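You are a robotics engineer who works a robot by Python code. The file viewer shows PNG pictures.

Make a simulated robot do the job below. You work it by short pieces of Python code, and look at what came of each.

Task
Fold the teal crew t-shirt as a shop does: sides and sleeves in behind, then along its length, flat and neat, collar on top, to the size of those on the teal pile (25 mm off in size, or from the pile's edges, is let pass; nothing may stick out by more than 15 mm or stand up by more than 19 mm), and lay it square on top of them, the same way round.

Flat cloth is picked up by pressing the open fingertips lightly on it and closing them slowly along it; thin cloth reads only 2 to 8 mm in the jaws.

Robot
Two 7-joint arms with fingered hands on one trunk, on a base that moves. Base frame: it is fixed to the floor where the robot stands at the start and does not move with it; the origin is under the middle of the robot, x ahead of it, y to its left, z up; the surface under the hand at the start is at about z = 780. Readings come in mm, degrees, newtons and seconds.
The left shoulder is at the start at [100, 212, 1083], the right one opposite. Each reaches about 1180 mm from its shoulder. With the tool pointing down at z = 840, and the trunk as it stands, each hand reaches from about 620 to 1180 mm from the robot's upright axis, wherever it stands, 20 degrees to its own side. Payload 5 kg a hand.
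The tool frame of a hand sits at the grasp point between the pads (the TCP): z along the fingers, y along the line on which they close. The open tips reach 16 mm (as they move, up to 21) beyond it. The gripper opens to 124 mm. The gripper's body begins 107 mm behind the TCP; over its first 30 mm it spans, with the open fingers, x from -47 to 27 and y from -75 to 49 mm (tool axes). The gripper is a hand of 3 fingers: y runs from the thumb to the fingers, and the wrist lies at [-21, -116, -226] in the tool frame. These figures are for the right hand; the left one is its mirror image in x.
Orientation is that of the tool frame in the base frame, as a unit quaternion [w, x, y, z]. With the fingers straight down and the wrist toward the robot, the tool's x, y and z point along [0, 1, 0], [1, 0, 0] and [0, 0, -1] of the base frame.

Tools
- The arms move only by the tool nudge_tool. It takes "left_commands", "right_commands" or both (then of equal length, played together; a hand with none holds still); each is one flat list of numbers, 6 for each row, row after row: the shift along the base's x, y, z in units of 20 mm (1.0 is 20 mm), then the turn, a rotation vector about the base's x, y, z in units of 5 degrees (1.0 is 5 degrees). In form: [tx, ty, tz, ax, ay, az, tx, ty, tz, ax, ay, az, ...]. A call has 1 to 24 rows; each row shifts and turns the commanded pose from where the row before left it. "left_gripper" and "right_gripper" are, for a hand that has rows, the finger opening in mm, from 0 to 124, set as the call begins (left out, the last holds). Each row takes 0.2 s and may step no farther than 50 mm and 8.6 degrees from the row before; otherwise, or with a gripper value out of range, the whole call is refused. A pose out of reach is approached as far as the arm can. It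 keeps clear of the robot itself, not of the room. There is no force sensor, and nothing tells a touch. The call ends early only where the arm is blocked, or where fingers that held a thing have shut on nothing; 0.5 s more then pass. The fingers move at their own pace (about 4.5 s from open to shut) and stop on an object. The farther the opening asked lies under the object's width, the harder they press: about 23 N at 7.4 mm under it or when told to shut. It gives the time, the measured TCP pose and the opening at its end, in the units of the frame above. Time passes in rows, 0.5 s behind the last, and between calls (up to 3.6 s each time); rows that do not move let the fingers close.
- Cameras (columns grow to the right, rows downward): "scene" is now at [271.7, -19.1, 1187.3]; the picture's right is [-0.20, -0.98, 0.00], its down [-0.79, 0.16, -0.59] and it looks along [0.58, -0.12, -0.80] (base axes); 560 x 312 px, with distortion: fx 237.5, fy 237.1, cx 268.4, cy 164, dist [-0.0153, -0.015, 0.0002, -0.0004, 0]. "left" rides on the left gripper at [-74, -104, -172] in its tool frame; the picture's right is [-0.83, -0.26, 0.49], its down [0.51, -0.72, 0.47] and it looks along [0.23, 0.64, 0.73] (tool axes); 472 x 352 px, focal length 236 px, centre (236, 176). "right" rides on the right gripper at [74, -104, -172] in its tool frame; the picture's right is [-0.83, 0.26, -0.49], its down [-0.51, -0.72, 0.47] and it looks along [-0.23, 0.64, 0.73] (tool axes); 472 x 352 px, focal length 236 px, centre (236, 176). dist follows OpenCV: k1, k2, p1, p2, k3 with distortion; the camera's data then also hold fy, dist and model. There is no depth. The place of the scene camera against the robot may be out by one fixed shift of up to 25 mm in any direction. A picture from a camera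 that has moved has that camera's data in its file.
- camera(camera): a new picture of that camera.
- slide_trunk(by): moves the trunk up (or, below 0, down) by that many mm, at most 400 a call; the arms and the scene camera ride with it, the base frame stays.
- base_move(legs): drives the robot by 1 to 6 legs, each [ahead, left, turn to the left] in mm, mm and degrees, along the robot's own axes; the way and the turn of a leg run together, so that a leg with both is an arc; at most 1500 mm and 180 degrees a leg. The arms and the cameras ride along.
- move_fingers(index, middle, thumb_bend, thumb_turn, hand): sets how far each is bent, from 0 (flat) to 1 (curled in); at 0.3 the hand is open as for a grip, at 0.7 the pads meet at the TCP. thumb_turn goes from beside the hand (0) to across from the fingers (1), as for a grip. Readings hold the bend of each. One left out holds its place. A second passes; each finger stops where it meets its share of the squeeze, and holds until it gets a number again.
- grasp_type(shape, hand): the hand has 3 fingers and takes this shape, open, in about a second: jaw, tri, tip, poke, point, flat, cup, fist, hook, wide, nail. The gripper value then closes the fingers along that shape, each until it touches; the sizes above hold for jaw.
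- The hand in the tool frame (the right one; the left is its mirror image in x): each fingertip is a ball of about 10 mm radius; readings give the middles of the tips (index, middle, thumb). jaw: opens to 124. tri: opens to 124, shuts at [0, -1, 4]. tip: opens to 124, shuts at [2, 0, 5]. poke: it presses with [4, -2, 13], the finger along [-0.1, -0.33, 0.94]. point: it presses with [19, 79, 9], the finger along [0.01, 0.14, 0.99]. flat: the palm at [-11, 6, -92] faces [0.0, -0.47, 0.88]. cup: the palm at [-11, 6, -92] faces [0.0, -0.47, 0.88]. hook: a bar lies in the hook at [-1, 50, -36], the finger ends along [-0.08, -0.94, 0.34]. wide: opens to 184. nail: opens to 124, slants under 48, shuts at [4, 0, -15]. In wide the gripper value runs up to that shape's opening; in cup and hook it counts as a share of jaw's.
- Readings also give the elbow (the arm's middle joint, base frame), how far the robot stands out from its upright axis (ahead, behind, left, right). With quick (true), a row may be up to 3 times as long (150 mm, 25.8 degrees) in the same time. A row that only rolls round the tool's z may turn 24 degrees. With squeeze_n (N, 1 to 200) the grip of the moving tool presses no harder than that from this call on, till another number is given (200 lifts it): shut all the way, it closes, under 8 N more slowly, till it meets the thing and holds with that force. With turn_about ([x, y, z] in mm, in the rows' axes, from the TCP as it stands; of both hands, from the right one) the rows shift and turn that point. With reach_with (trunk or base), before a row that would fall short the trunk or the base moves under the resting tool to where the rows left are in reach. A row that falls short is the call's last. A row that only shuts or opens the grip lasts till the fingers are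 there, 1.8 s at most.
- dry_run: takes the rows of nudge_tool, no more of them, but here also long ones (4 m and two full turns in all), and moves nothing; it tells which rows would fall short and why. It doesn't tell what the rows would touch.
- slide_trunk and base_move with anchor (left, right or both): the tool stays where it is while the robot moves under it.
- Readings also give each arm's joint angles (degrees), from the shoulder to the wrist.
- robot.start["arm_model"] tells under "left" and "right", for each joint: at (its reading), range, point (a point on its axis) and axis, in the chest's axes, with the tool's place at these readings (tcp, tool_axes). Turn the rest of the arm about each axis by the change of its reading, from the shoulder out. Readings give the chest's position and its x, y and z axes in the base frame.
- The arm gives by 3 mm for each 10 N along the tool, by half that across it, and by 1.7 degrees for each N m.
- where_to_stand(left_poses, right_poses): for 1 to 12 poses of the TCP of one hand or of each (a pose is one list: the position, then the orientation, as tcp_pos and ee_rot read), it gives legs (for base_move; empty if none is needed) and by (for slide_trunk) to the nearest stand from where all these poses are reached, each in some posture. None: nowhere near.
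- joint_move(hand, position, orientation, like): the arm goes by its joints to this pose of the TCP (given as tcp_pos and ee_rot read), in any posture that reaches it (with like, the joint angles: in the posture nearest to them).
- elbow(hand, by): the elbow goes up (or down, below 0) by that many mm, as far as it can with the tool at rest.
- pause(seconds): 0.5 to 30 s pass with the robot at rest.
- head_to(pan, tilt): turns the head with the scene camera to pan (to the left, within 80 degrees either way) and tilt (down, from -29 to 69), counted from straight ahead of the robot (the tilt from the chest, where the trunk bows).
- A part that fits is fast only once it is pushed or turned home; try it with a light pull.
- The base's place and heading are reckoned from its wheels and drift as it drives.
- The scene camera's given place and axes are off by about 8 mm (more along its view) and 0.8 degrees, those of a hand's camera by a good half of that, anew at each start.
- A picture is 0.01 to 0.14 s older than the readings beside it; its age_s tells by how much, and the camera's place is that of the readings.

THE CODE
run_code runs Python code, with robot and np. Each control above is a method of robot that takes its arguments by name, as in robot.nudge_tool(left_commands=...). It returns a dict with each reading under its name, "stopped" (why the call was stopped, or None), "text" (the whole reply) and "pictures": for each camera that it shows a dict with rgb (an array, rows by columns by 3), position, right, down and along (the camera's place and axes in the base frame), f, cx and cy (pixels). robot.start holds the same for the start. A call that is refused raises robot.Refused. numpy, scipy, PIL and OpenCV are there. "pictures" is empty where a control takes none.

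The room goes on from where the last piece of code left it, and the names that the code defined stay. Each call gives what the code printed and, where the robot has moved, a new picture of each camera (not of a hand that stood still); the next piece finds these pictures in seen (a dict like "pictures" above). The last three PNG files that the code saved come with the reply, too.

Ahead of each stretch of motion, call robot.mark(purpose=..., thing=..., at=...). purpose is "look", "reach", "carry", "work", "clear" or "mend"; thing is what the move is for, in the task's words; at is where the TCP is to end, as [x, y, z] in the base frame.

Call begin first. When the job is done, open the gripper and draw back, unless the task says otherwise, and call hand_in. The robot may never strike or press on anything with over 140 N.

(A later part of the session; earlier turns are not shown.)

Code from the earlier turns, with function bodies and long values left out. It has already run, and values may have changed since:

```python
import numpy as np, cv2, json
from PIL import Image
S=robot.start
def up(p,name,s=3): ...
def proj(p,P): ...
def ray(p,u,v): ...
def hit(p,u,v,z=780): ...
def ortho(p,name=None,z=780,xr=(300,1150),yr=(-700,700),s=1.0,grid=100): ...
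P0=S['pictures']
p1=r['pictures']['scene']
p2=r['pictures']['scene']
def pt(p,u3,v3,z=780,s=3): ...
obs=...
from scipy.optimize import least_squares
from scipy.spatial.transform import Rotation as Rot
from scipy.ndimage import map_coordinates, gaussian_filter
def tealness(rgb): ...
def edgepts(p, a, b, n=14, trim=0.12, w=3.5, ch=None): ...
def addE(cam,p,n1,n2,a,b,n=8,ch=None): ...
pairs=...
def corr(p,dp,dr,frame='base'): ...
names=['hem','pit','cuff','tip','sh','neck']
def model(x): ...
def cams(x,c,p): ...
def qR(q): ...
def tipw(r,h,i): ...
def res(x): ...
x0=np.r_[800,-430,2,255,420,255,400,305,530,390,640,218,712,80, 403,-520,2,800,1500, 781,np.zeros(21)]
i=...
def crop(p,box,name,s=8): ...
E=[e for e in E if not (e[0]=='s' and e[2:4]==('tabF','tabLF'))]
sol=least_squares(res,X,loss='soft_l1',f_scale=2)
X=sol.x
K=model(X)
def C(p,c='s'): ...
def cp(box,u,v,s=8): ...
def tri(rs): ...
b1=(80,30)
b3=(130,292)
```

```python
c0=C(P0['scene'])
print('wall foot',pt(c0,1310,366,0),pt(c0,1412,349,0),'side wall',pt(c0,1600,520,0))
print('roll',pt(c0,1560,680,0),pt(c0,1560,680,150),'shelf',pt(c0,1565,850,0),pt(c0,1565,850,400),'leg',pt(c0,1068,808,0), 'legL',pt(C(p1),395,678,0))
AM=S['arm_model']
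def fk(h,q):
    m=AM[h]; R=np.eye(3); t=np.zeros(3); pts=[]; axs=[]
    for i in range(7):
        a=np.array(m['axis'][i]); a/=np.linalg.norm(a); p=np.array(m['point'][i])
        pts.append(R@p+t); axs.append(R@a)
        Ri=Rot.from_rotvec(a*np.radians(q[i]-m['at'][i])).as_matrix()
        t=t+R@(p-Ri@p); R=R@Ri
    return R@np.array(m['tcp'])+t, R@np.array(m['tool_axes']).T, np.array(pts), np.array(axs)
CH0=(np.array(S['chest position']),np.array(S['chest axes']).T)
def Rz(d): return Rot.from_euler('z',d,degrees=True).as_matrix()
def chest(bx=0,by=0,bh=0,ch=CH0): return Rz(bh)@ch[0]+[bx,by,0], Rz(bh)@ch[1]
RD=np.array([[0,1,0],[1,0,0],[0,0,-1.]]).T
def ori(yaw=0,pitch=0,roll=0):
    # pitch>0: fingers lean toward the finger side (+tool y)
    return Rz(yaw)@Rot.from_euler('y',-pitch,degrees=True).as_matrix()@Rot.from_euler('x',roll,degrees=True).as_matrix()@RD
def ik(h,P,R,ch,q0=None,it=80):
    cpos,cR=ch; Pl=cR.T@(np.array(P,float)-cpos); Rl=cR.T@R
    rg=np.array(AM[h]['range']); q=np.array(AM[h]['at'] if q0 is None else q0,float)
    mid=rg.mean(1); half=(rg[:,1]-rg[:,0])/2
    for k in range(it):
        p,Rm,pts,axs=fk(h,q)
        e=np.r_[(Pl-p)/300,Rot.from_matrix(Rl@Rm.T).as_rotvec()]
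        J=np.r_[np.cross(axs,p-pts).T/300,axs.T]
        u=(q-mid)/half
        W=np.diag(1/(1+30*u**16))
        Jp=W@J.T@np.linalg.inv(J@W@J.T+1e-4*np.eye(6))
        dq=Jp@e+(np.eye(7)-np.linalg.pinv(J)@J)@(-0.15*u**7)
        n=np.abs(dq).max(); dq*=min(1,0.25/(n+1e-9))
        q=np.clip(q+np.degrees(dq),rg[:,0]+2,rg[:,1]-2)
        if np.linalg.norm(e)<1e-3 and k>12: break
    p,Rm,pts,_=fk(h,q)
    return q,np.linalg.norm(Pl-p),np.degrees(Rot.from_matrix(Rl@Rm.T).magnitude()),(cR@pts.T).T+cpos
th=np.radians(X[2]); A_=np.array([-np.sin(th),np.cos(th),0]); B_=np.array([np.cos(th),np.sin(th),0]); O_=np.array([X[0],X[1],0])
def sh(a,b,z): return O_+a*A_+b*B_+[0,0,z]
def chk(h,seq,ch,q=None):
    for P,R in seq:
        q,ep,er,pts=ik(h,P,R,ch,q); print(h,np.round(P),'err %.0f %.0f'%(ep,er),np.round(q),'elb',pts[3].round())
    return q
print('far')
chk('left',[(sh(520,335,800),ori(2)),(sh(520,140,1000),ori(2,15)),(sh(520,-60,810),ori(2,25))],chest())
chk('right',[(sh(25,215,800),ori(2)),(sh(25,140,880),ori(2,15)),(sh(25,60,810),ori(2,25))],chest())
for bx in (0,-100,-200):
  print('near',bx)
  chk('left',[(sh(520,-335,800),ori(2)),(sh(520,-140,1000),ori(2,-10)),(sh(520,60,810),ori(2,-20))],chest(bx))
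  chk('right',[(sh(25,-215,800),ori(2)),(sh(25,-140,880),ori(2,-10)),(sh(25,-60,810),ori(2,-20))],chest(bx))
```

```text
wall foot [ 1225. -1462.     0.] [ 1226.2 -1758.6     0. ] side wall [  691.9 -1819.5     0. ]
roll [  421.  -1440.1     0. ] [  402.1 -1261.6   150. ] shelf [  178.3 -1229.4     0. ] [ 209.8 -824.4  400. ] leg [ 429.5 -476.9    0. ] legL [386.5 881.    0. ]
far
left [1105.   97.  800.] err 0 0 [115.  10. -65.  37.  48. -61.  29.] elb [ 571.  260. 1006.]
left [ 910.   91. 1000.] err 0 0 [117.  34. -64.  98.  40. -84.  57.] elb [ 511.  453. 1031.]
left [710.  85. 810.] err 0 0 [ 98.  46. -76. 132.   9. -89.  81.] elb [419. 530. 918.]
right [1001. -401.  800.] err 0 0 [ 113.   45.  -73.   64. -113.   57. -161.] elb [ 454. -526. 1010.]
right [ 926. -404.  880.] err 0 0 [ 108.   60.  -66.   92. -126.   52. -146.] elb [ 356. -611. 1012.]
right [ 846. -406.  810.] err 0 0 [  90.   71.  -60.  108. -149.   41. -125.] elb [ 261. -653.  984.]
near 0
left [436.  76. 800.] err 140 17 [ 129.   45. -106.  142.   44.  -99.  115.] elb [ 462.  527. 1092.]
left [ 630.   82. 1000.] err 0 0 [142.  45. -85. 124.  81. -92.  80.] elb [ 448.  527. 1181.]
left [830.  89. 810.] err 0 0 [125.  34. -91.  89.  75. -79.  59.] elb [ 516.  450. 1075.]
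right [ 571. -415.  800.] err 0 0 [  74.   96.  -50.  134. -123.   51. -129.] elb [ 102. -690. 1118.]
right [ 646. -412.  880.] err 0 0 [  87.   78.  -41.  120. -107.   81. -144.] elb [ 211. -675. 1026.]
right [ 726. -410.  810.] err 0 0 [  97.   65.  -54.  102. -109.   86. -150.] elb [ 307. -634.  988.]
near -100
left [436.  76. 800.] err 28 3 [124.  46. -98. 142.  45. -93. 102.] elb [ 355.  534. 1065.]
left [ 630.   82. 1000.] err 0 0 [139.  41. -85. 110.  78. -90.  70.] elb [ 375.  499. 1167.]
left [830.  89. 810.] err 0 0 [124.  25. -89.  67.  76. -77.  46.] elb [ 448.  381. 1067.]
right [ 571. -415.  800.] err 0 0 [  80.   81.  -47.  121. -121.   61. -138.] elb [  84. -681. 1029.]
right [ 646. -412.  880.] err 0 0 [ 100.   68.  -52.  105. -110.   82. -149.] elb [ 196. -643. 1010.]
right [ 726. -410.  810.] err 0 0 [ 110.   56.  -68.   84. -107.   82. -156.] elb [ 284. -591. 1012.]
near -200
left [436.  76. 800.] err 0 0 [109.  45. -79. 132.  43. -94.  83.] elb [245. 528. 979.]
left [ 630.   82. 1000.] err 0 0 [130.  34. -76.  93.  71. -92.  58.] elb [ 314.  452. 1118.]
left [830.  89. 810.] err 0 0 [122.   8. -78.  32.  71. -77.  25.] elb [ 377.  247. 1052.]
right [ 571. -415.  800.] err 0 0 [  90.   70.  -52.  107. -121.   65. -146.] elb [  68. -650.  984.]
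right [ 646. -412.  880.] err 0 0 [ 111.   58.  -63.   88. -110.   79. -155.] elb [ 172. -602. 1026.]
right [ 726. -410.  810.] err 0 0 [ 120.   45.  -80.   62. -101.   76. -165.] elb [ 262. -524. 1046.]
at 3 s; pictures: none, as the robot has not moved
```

```python
from scipy.spatial.transform import Slerp
CMD={h:[np.array(S[h+'_tcp_pos'],float),qR(S[h+'_ee_rot'])] for h in('left','right')}
LAST=S
def rows_for(h,poses):
    P,R=CMD[h]; out=[]
    for p,r in poses:
        out+=list((np.array(p)-P)/20)+list(np.degrees(Rot.from_matrix(r@R.T).as_rotvec())/5); P,R=np.array(p,float),r
    return [float(round(v,5)) for v in out]
def show(r):
    for h in('left','right'):
        p=np.array(r[h+'_tcp_pos']); R=qR(r[h+'_ee_rot'])
        print(h,p,'dev',p-CMD[h][0],'rot',np.degrees(Rot.from_matrix(R@CMD[h][1].T).as_rotvec()),'w',r[h+'_grip_width'],'tips',r[h+'_fingertips'],'tipz',np.array([tipw(r,h,i)[2]-10 for i in range(3)]))
    print('t',r['t'],'stopped',r['stopped'],'chest',r['chest position'],'base',r['robot x, y, heading'])
def go(L=None,R=None,lg=None,rg=None,quiet=False,**kw):
    global LAST
    a=dict(kw)
    if L is not None: a['left_commands']=rows_for('left',L)
    if R is not None: a['right_commands']=rows_for('right',R)
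    if lg is not None: a['left_gripper']=lg
    if rg is not None: a['right_gripper']=rg
    r=robot.nudge_tool(**a); LAST=r
    if L is not None: CMD['left']=[np.array(L[-1][0],float),L[-1][1]]
    if R is not None: CMD['right']=[np.array(R[-1][0],float),R[-1][1]]
    if not quiet: show(r)
    if r['stopped']: print(r['text'])
    return r
def dry(L=None,R=None):
    a={}
    if L is not None: a['left_commands']=rows_for('left',L)
    if R is not None: a['right_commands']=rows_for('right',R)
    return robot.dry_run(**a)['text']
def ease(t): return t*t*(3-2*t)
def bez(h,pts,R1,n,e=ease,R0=None,P0_=None):
    P=[CMD[h][0] if P0_ is None else P0_]+[np.array(p,float) for p in pts]
    sl=Slerp([0,1],Rot.from_matrix([CMD[h][1] if R0 is None else R0,R1])); out=[]
    for i in range(1,n+1):
        t=e(i/n); Q=list(P)
        while len(Q)>1: Q=[a+(b-a)*t for a,b in zip(Q[:-1],Q[1:])]
        out.append((Q[0],sl(min(1,t)).as_matrix()))
    return out
gL=sh(515,326,835); gR=sh(26,214,835)
L=bez('left',[gL+[-40,0,110],gL],ori(1.8),18); R=bez('right',[gR+[0,0,110],gR],ori(1.8),18)
print(gL,gR,dry(L,R))
robot.mark(purpose='reach',thing='far sleeve and far hem corner of the teal t-shirt',at=gL.tolist())
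robot.head_to(pan=-6,tilt=50)
r=go(L,R,38,36)
print(r['text'])
```

```text
[1096.4   91.9  835. ] [ 999.7 -400.4  835. ] every row is in reach
left fingertips at the last pose, as now bent (base frame): [[1168.0, 85.0, 831.0], [1167.0, 110.0, 830.0], [1025.0, 89.0, 833.0]]
right fingertips at the last pose, as now bent (base frame): [[1070.0, -389.0, 831.0], [1072.0, -414.0, 830.0], [928.0, -403.0, 833.0]]
left [1096.6   91.   835.8] dev [ 0.2 -0.9  0.8] rot [-0.2 -0.  -0.2] w 38.7 tips [[-8.5, 28.1, 5.4], [15.4, 28.9, 4.8], [0.2, -29.8, 2.8]] tipz [820.4 821.  823. ]
right [ 999.7 -400.   834.9] dev [-0.   0.4 -0.1] rot [0.2 0.  0.1] w 34.5 tips [[8.7, 27.0, 5.7], [-16.1, 26.2, 4.4], [0.3, -29.8, 4.3]] tipz [819.2 820.5 820.6]
t 8.0 stopped None chest [83.6, 0.2, 1094.4] base [-0.9, -0.3, -0.2]
t: 8.0
left_tcp_pos: [1096.6, 91.0, 835.8]
left_ee_rot: [0.001, 0.697, 0.717, -0.001]
left_grip_width: 38.7
left_shape: jaw
left_bend: [0.58, 0.57, 0.57, 1.0]
left_fingertips: [[-8.5, 28.1, 5.4], [15.4, 28.9, 4.8], [0.2, -29.8, 2.8]]
left_joint angles: [118.0, 11.9, -69.2, 41.2, 51.7, -63.8, 31.7]
left_elbow: [571.8, 277.1, 1025.9]
right_tcp_pos: [999.7, -400.0, 834.9]
right_ee_rot: [-0.001, 0.695, 0.719, 0.001]
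right_grip_width: 34.5
right_shape: jaw
right_bend: [0.59, 0.59, 0.59, 1.0]
right_fingertips: [[8.7, 27.0, 5.7], [-16.1, 26.2, 4.4], [0.3, -29.8, 4.3]]
right_joint angles: [105.8, 41.9, -52.9, 65.2, -122.6, 67.5, -165.7]
right_elbow: [458.9, -510.1, 970.9]
left joints allow a turn about the tool's z of: [40.0, -40.0]
right joints allow a turn about the tool's z of: [110.0, 0.0]
trunk travel left (down, up): [-271.0, 292.0]
robot x, y, heading: [-0.9, -0.3, -0.2]
stands out: [1170.0, 300.0, 370.0, 600.0]
chest position: [83.6, 0.2, 1094.4]
chest axes: [[0.8055, 0.0, -0.5926], [0.0, 1.0, -0.0001], [0.5926, 0.0001, 0.8055]]
head pan, tilt: [-6.0, 50.1]
at 8 s; pictures: scene, right, left
```

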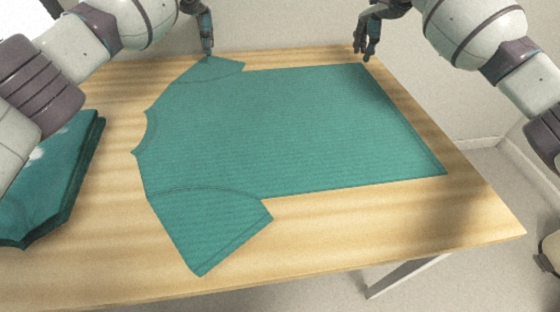

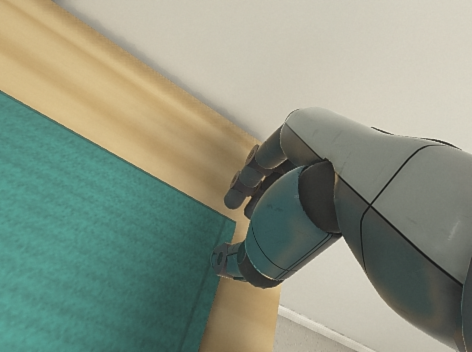

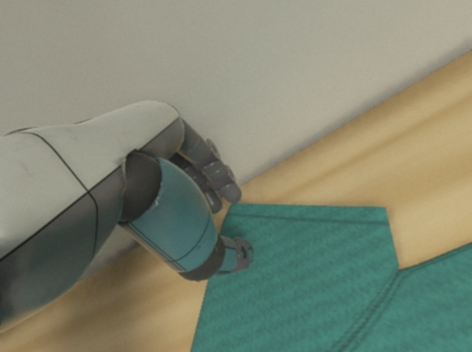

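```python
H1=dict(seen); r1=LAST
def over(p,name,pts=(),lines=(),s=3,box=None,balls=()):
    im=Image.fromarray(p['rgb']); o=np.zeros(2)
    if box: im=im.crop(box); o=np.array(box[:2])
    im=np.array(im.resize((im.width*s,im.height*s),Image.BICUBIC))
    f=lambda P:np.clip((proj(p,P)-o+.5)*s-.5,-2e4,2e4)
    for P in pts:
        u=f(P)[0]; cv2.drawMarker(im,(int(round(u[0])),int(round(u[1]))),(255,0,0),0,12,1)
    for P in balls:
        u=f(P)[0]; rr=10*p['f']/((P-p['position'])@p['along'])*s; cv2.circle(im,(int(round(u[0])),int(round(u[1]))),int(rr),(255,255,0),1)
    for a,b in lines:
        u=f(np.linspace(a,b,20)); cv2.polylines(im,[u.round().astype(np.int32)],False,(255,0,255),1)
    Image.fromarray(im).save(name)
def outline(z=None):
    K=model(X); z=X[19] if z is None else z
    seq=['neckN','shN','tipN','cuffN','pitN','hemN','hemF','pitF','cuffF','tipF','shF','neckF']
    return [(np.r_[K[a],z],np.r_[K[b],z]) for a,b in zip(seq[:-1],seq[1:])]
over(C(H1['left'],'L'),'a.png',lines=outline(),balls=[tipw(r1,'left',i) for i in range(3)])
over(C(H1['right'],'R'),'b.png',lines=outline(),balls=[tipw(r1,'right',i) for i in range(3)])
over(C(H1['scene']),'c.png',lines=outline(),balls=[tipw(r1,h,i) for i in range(3) for h in('left','right')])
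```

```text
at 8 s; pictures: a.png, b.png, c.png
```

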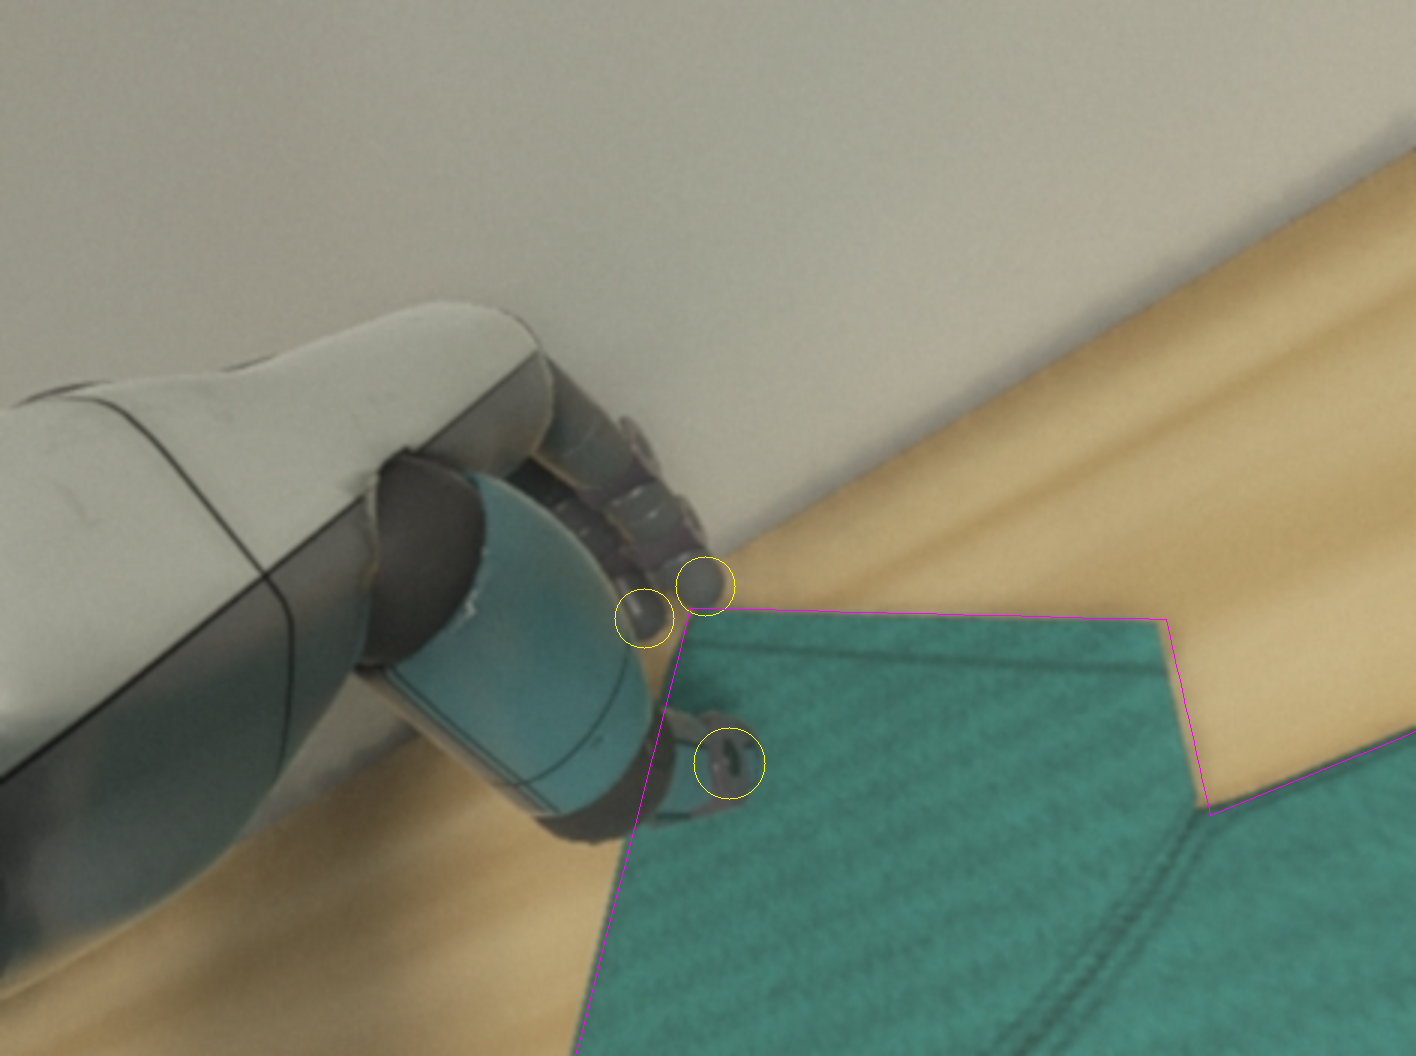

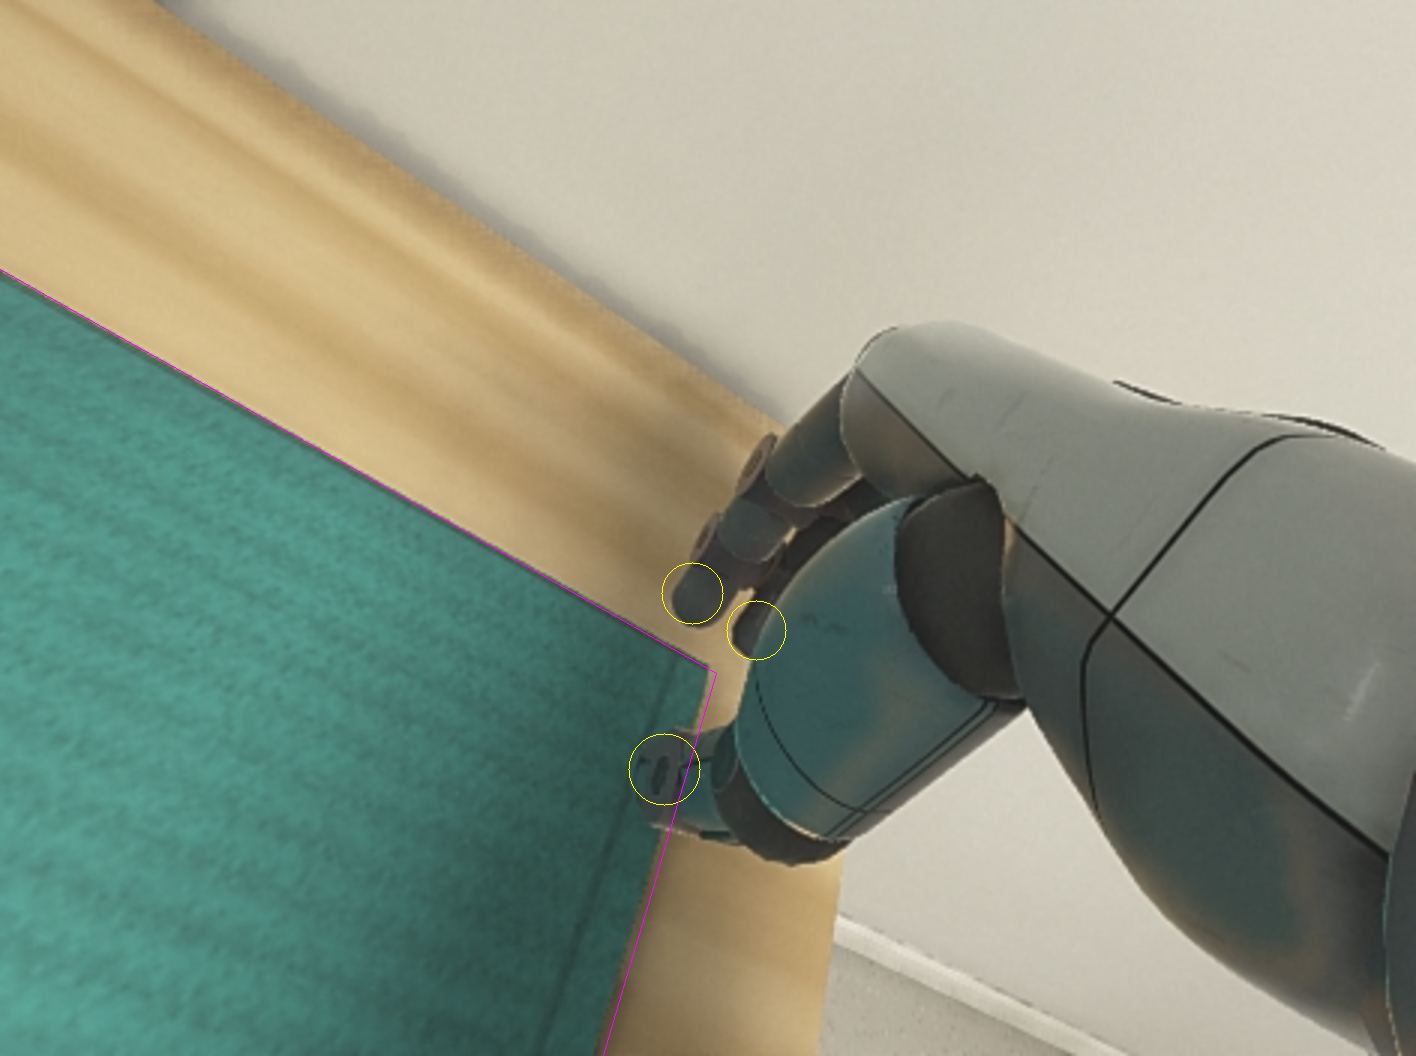

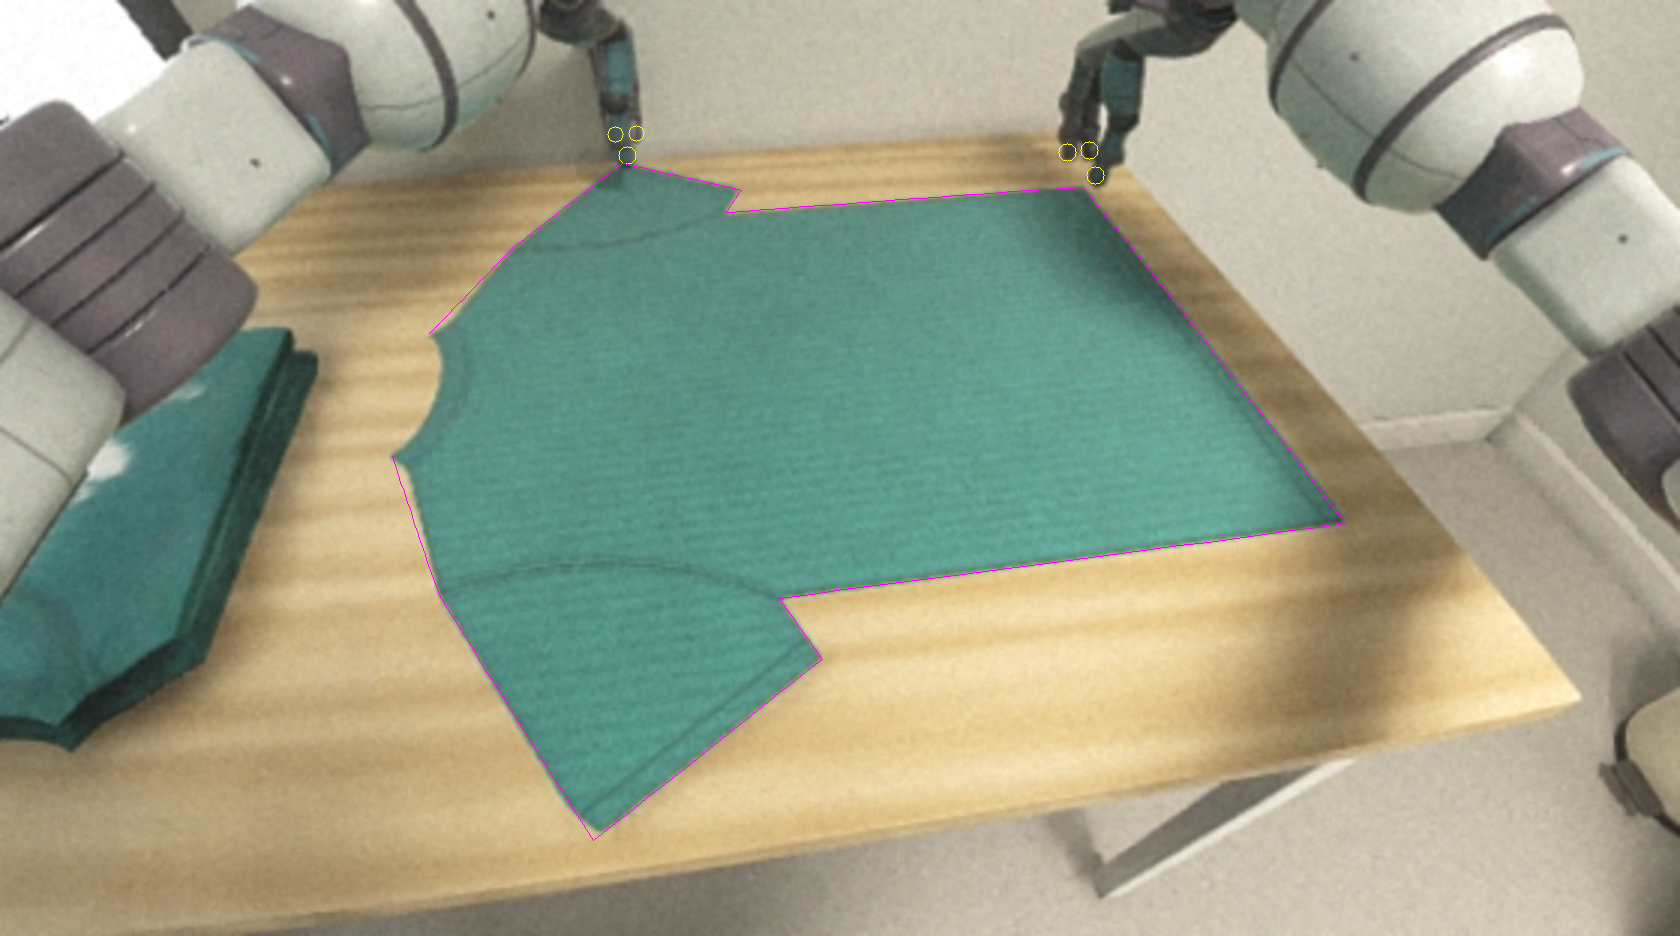

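```python
pl,pr,ps=H1['left'],H1['right'],H1['scene']
addE('L',pl,'cuffF','tipF',(1160,620),(735,610)); addE('L',pl,'pitF','cuffF',(1198,806),(1160,620),4); addE('L',pl,'hemF','pitF',(1414,730),(1198,806),4); addE('L',pl,'tipF','shF',(625,850),(574,1052),4)
addE('R',pr,'hemF','pitF',(708,668),(2,270)); addE('R',pr,'hemN','hemF',(660,835),(597,1052),5); addE('R',pr,'hemN','hemF',(708,668),(693,722),2)
addE('R',pr,'tabF','tabN',(842,860),(820,1052),4,ch=lambda f:f[...,2])
for a,b,u,v in [('hemN','hemF',(1342,522),(1085,187)),('hemN','pitN',(1342,522),(781,598)),('hemF','pitF',(1085,187),(727,212)),('cuffN','tipN',(822,659),(597,834)),('tipN','shN',(597,834),(441,594))]: addE('s',ps,a,b,u,v)
res_old=res
def res2(x):
    R=list(res_old(x))
    f=lambda c,p,P,uv,s:list((proj(cams(x,c,p),P)[0]-((np.array(uv)+.5)/3-.5))/s)
    R+=f('L',pl,tipw(r1,'left',0),(699,580),1.3)+f('L',pl,tipw(r1,'left',1),(641,614),1.3)
    R+=f('R',pr,tipw(r1,'right',0),(697,600),1.3)+f('R',pr,tipw(r1,'right',1),(758,630),1.6)
    R+=f('s',ps,tipw(r1,'left',2),(622,153),1.3)+f('s',ps,tipw(r1,'right',2),(1102,177),1.3)
    return np.array(R)
sol=least_squares(res2,X,loss='soft_l1',f_scale=2); X=sol.x
print(sol.cost,len(sol.fun)); print(X[:14],X[14:20]); print(X[20:29],X[29:35],X[35:]); print(sol.fun[-12:])
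K=model(X); print({k:v.round().tolist() for k,v in K.items()})
th=np.radians(X[2]); A_=np.array([-np.sin(th),np.cos(th),0]); B_=np.array([np.cos(th),np.sin(th),0]); O_=np.array([X[0],X[1],0])
def ab(P): d=np.array(P,float)[:2]-O_[:2]; return np.array([d@A_[:2],d@B_[:2]])
for h in('left','right'): print(h,[ab(tipw(r1,h,i)) for i in range(3)])
print(ab(pt(C(pr,'R'),708,668,X[19])), ab(pt(C(pl,'L'),1160,620,X[19])))
```

```text
77.144999567726 395
[ 789.4 -431.4    2.1  246.5  413.7  248.2  392.7  295.4  529.9  382.1  638.7  213.3  698.5   77.2] [ 396.8 -518.2    2.2  790.3 1464.3  783.5]
[-0.2 -8.5  1.3  0.8 -0.   3.7 -0.6 -0.   0.2] [ 1.8  1.8  0.1 -0.6 -0.1 -0.4] [ 5.   1.1  4.1  0.2  0.5 -0.3]
[ 0.9  0.   0.1 -0.5 -1.2 -1.  -0.1  0.8  1.6  0.3 -0.9 -0.3]
{'hemN': [543.0, -441.0], 'hemF': [1036.0, -422.0], 'pitN': [526.0, -27.0], 'pitF': [1022.0, -9.0], 'cuffN': [480.0, -50.0], 'cuffF': [1070.0, -28.0], 'tipN': [388.0, 84.0], 'tipF': [1152.0, 112.0], 'shN': [553.0, 199.0], 'shF': [979.0, 215.0], 'neckN': [686.0, 264.0], 'neckF': [841.0, 269.0], 'tabN': [397.0, -518.0], 'tabF': [1186.0, -488.0], 'tabLF': [1131.0, 975.0]}
left [array([502. , 354.3]), array([525.8, 355.3]), array([511.2, 296.5])]
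right [array([ 32.3, 238.3]), array([  7.5, 237.4]), array([ 24. , 181.5])]
[  1.2 246.1] [391.9 295. ]
at 8 s; pictures: none, as the robot has not moved
```

```python
gL=sh(515,327,797); gR=sh(29,213,797)
robot.mark(purpose='reach',thing='far sleeve and far hem corner of the teal t-shirt',at=gL.tolist())
r=go(bez('left',[gL+[0,0,8],gL],ori(2.1),6),bez('right',[gR+[0,0,8],gR],ori(2.1),6))
```

```text
left [1097.    94.6  800.2] dev [-0.2 -0.7  3.2] rot [-0.1 -0.2  0. ] w 38.7 tips [[-8.4, 29.6, 5.6], [15.4, 28.9, 4.8], [0.2, -29.8, 2.8]] tipz [784.7 785.5 787.3]
right [1000.5 -394.4  799.5] dev [-0.7  0.2  2.5] rot [ 0.2  0.  -0.2] w 35.6 tips [[8.7, 27.0, 5.7], [-16.1, 26.2, 4.4], [0.3, -29.8, 4.3]] tipz [783.8 785.1 785.2]
t 9.7 stopped None chest [82.8, 0.3, 1094.5] base [-0.9, -0.3, -0.2]
at 10 s; pictures: scene, right, left
```

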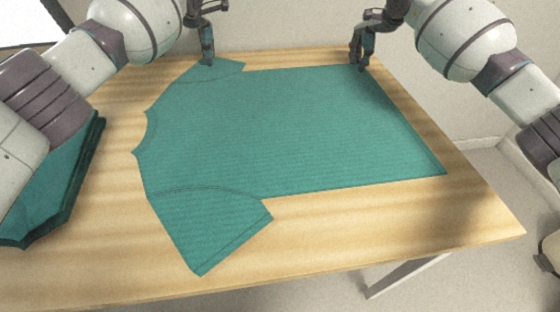

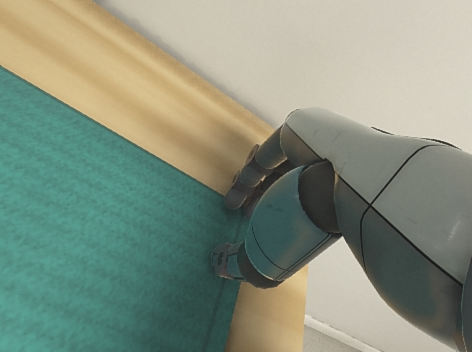

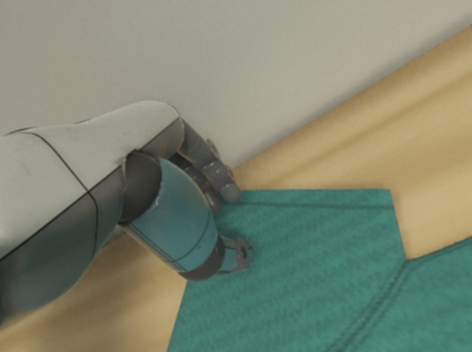

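```python
robot.mark(purpose='reach',thing='far sleeve and far hem corner of the teal t-shirt',at=sh(515,311,797).tolist())
def closing(h,dvec,R1,n=7,rest=2):
    P=CMD[h][0]; return [(P+np.array(dvec)*min(1,(i+1)/n),R1) for i in range(n+rest)]
r=go(closing('left',-16*B_+[0,0,.5],ori(2.1,2)),closing('right',-15*B_,ori(2.1,1.5)),0,0)
crop(seen['left'],(150,130,330,310),'a.png',6); crop(seen['right'],(150,130,330,310),'b.png',6)
```

```text
left [1080.2   94.6  800.2] dev [-1.  -0.1  2.7] rot [0.  0.3 0. ] w 0.0 tips [[-12.2, 0.6, 5.4], [15.9, 2.7, 4.9], [0.0, -10.9, 4.1]] tipz [784.8 785.4 785.8]
right [ 986.8 -394.   800.5] dev [0.6 1.1 3.5] rot [ 0.1 -0.1 -0.1] w 0.0 tips [[6.4, 3.5, 4.7], [-16.0, 1.6, 4.3], [-1.1, -11.9, 5.1]] tipz [785.9 786.2 785.1]
t 12.0 stopped None chest [82.6, 0.3, 1094.5] base [-0.9, -0.3, -0.2]
at 12 s; pictures: scene, right, left, a.png, b.png
```

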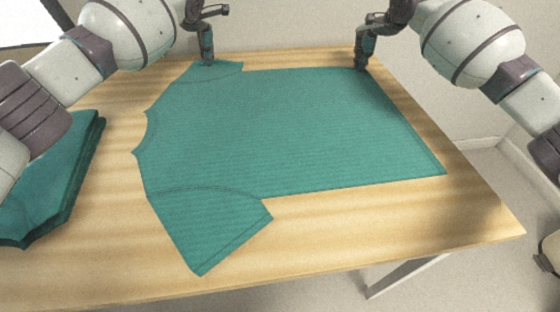

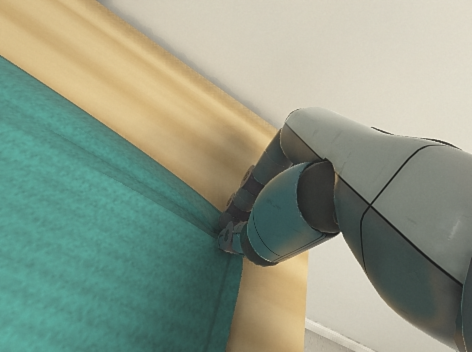

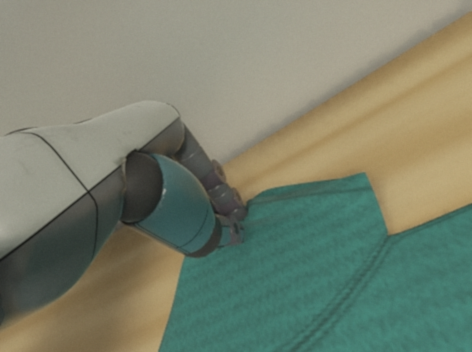

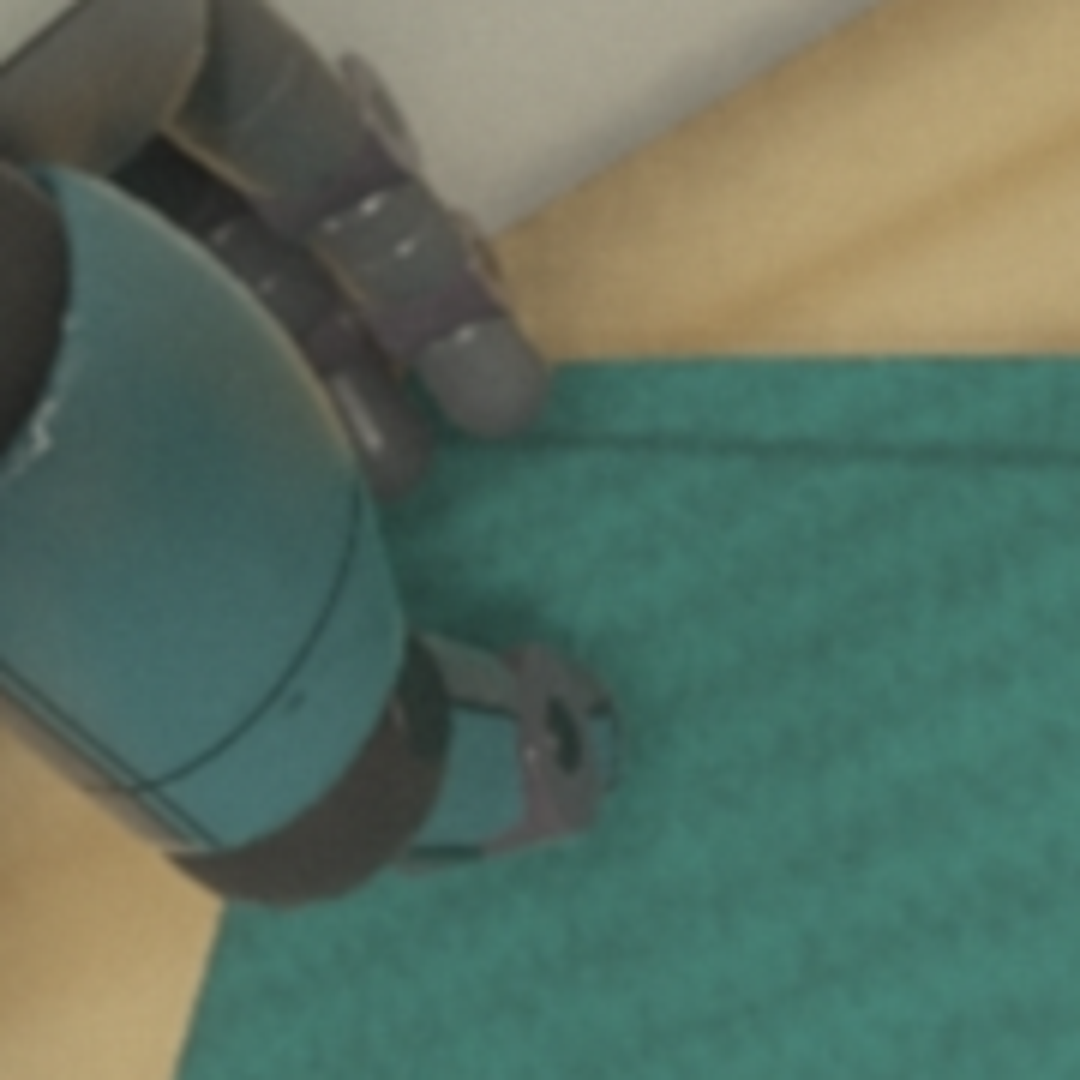

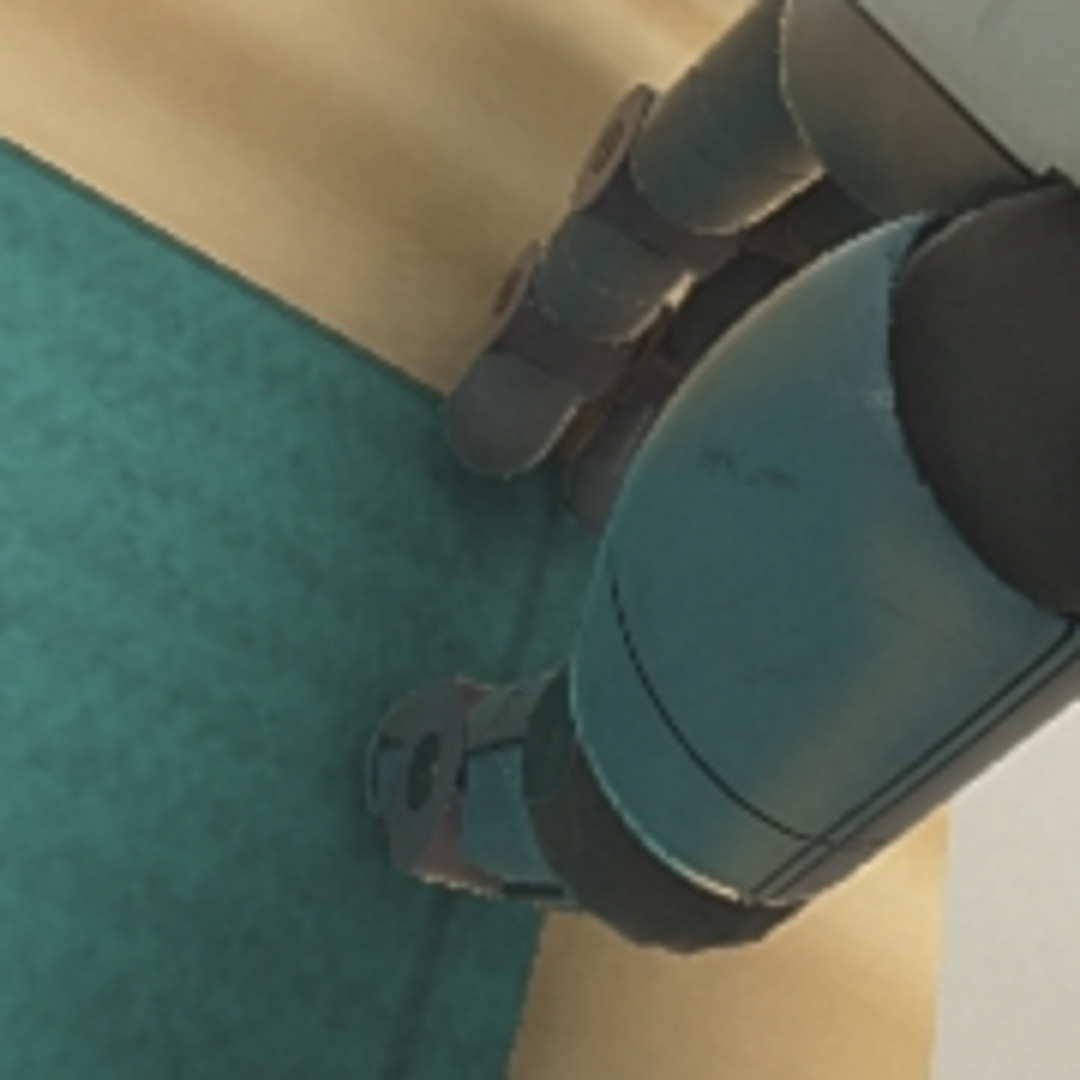

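```python
crop(seen['left'],(150,130,330,310),'a.png',6); crop(seen['right'],(150,130,330,310),'b.png',6)
print(LAST['pictures'].keys())
```

```text
dict_keys([])
at 12 s; pictures: a.png, b.png
```

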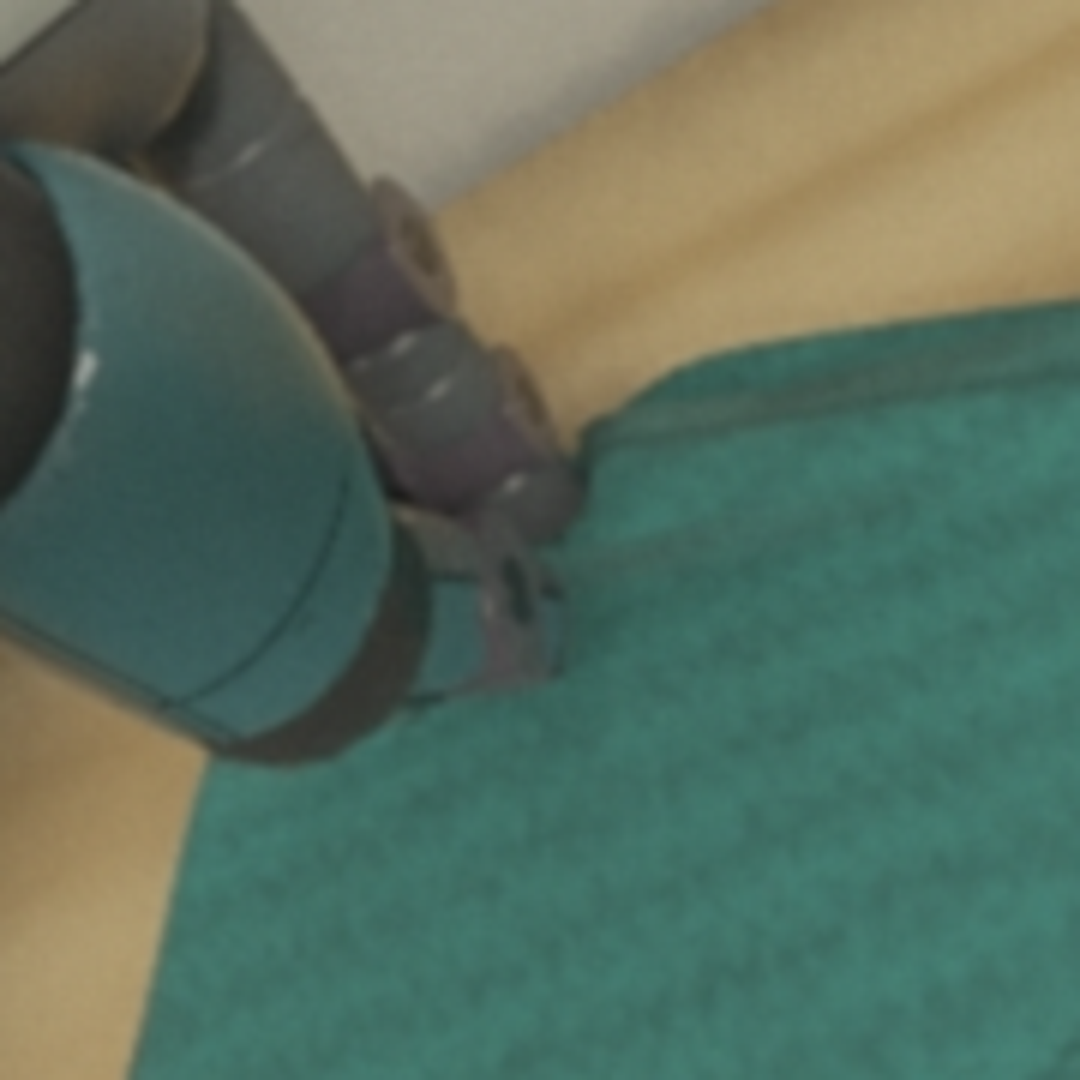

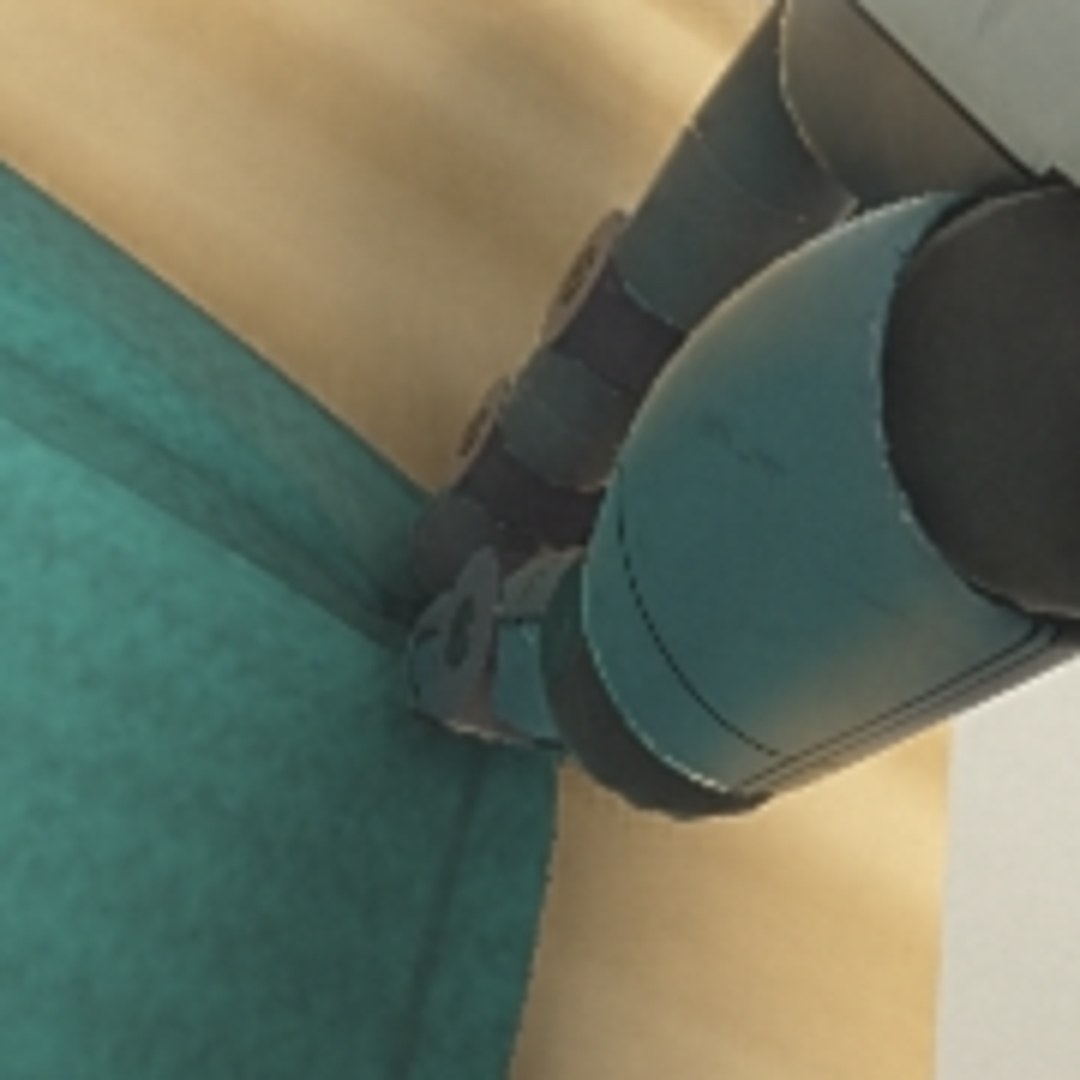

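```python
def arc(a,b0,b1,Hh,ph0,ph1,n,z0=799,z1=808,yaw=2.1,p0=2,p1=15,e=ease,da=0):
    out=[]
    for i in range(1,n+1):
        ph=np.radians(ph0+(ph1-ph0)*e(i/n)); t=ph/np.pi
        out.append((sh(a+da*t,(b0+b1)/2+(b0-b1)/2*np.cos(ph),z0+(z1-z0)*t+Hh*np.sin(ph)),ori(yaw,p0+(p1-p0)*t)))
    return out
robot.mark(purpose='work',thing='fold the far side and sleeve of the teal t-shirt in',at=sh(515,-22,808).tolist())
r=go(arc(515,311,-22,140,0,60,9),arc(29,198,86,48,0,60,9))
```

```text
left [997.8  92.2 924. ] dev [-0.2  0.6  0.8] rot [ 0.2 -0.1  0. ] w 0.0 tips [[-10.5, 3.2, 4.2], [15.9, 2.7, 4.9], [0.0, -10.9, 4.1]] tipz [910.2 909.5 908.7]
right [ 958.3 -396.1  843.8] dev [0.1 0.1 0.2] rot [ 0.2  0.3 -0.1] w 0.0 tips [[5.9, 2.4, 4.8], [-16.4, 0.2, 2.9], [-1.3, -8.5, 4.1]] tipz [829.3 830.9 828.8]
t 14.8 stopped None chest [83.7, 0.1, 1094.4] base [-0.9, -0.3, -0.2]
at 15 s; pictures: scene, right, left
```

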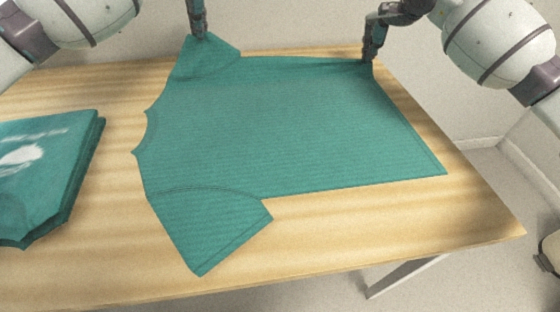

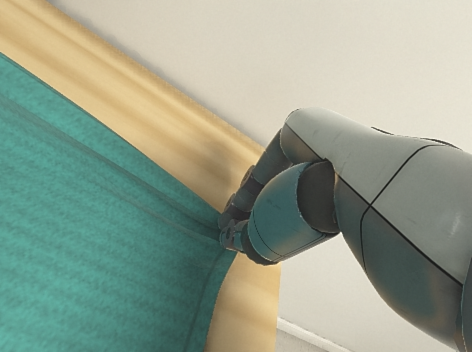

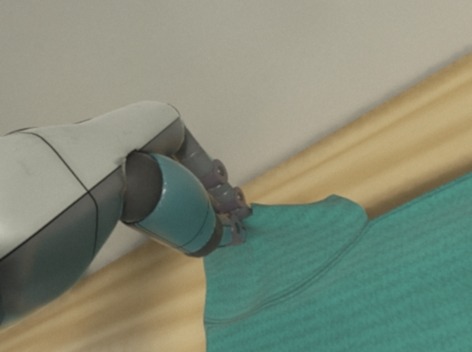

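```python
r=go(arc(515,311,-22,150,60,135,10,da=3),arc(29,198,80,56,60,135,10,da=-4))
up(robot.camera(camera='scene')['pictures']['scene'],'s.png')
```

```text
left [797.4  86.7 911.9] dev [0.3 0.2 0.1] rot [ 0.1 -0.1  0. ] w 0.0 tips [[-10.5, 3.2, 4.2], [15.9, 1.9, 5.4], [0.0, -10.9, 4.1]] tipz [898.4 897.  895.6]
right [ 886.1 -402.2  845.2] dev [ 0.4 -0.4 -0.1] rot [0.1 0.2 0.1] w 0.0 tips [[5.7, 2.4, 4.8], [-16.6, 0.2, 4.1], [-2.1, -8.8, 4.4]] tipz [831.  831.2 829.1]
t 21.3 stopped None chest [83.6, 0.0, 1095.0] base [-0.9, -0.3, -0.2]
at 22 s; pictures: scene, right, left, s.png
```

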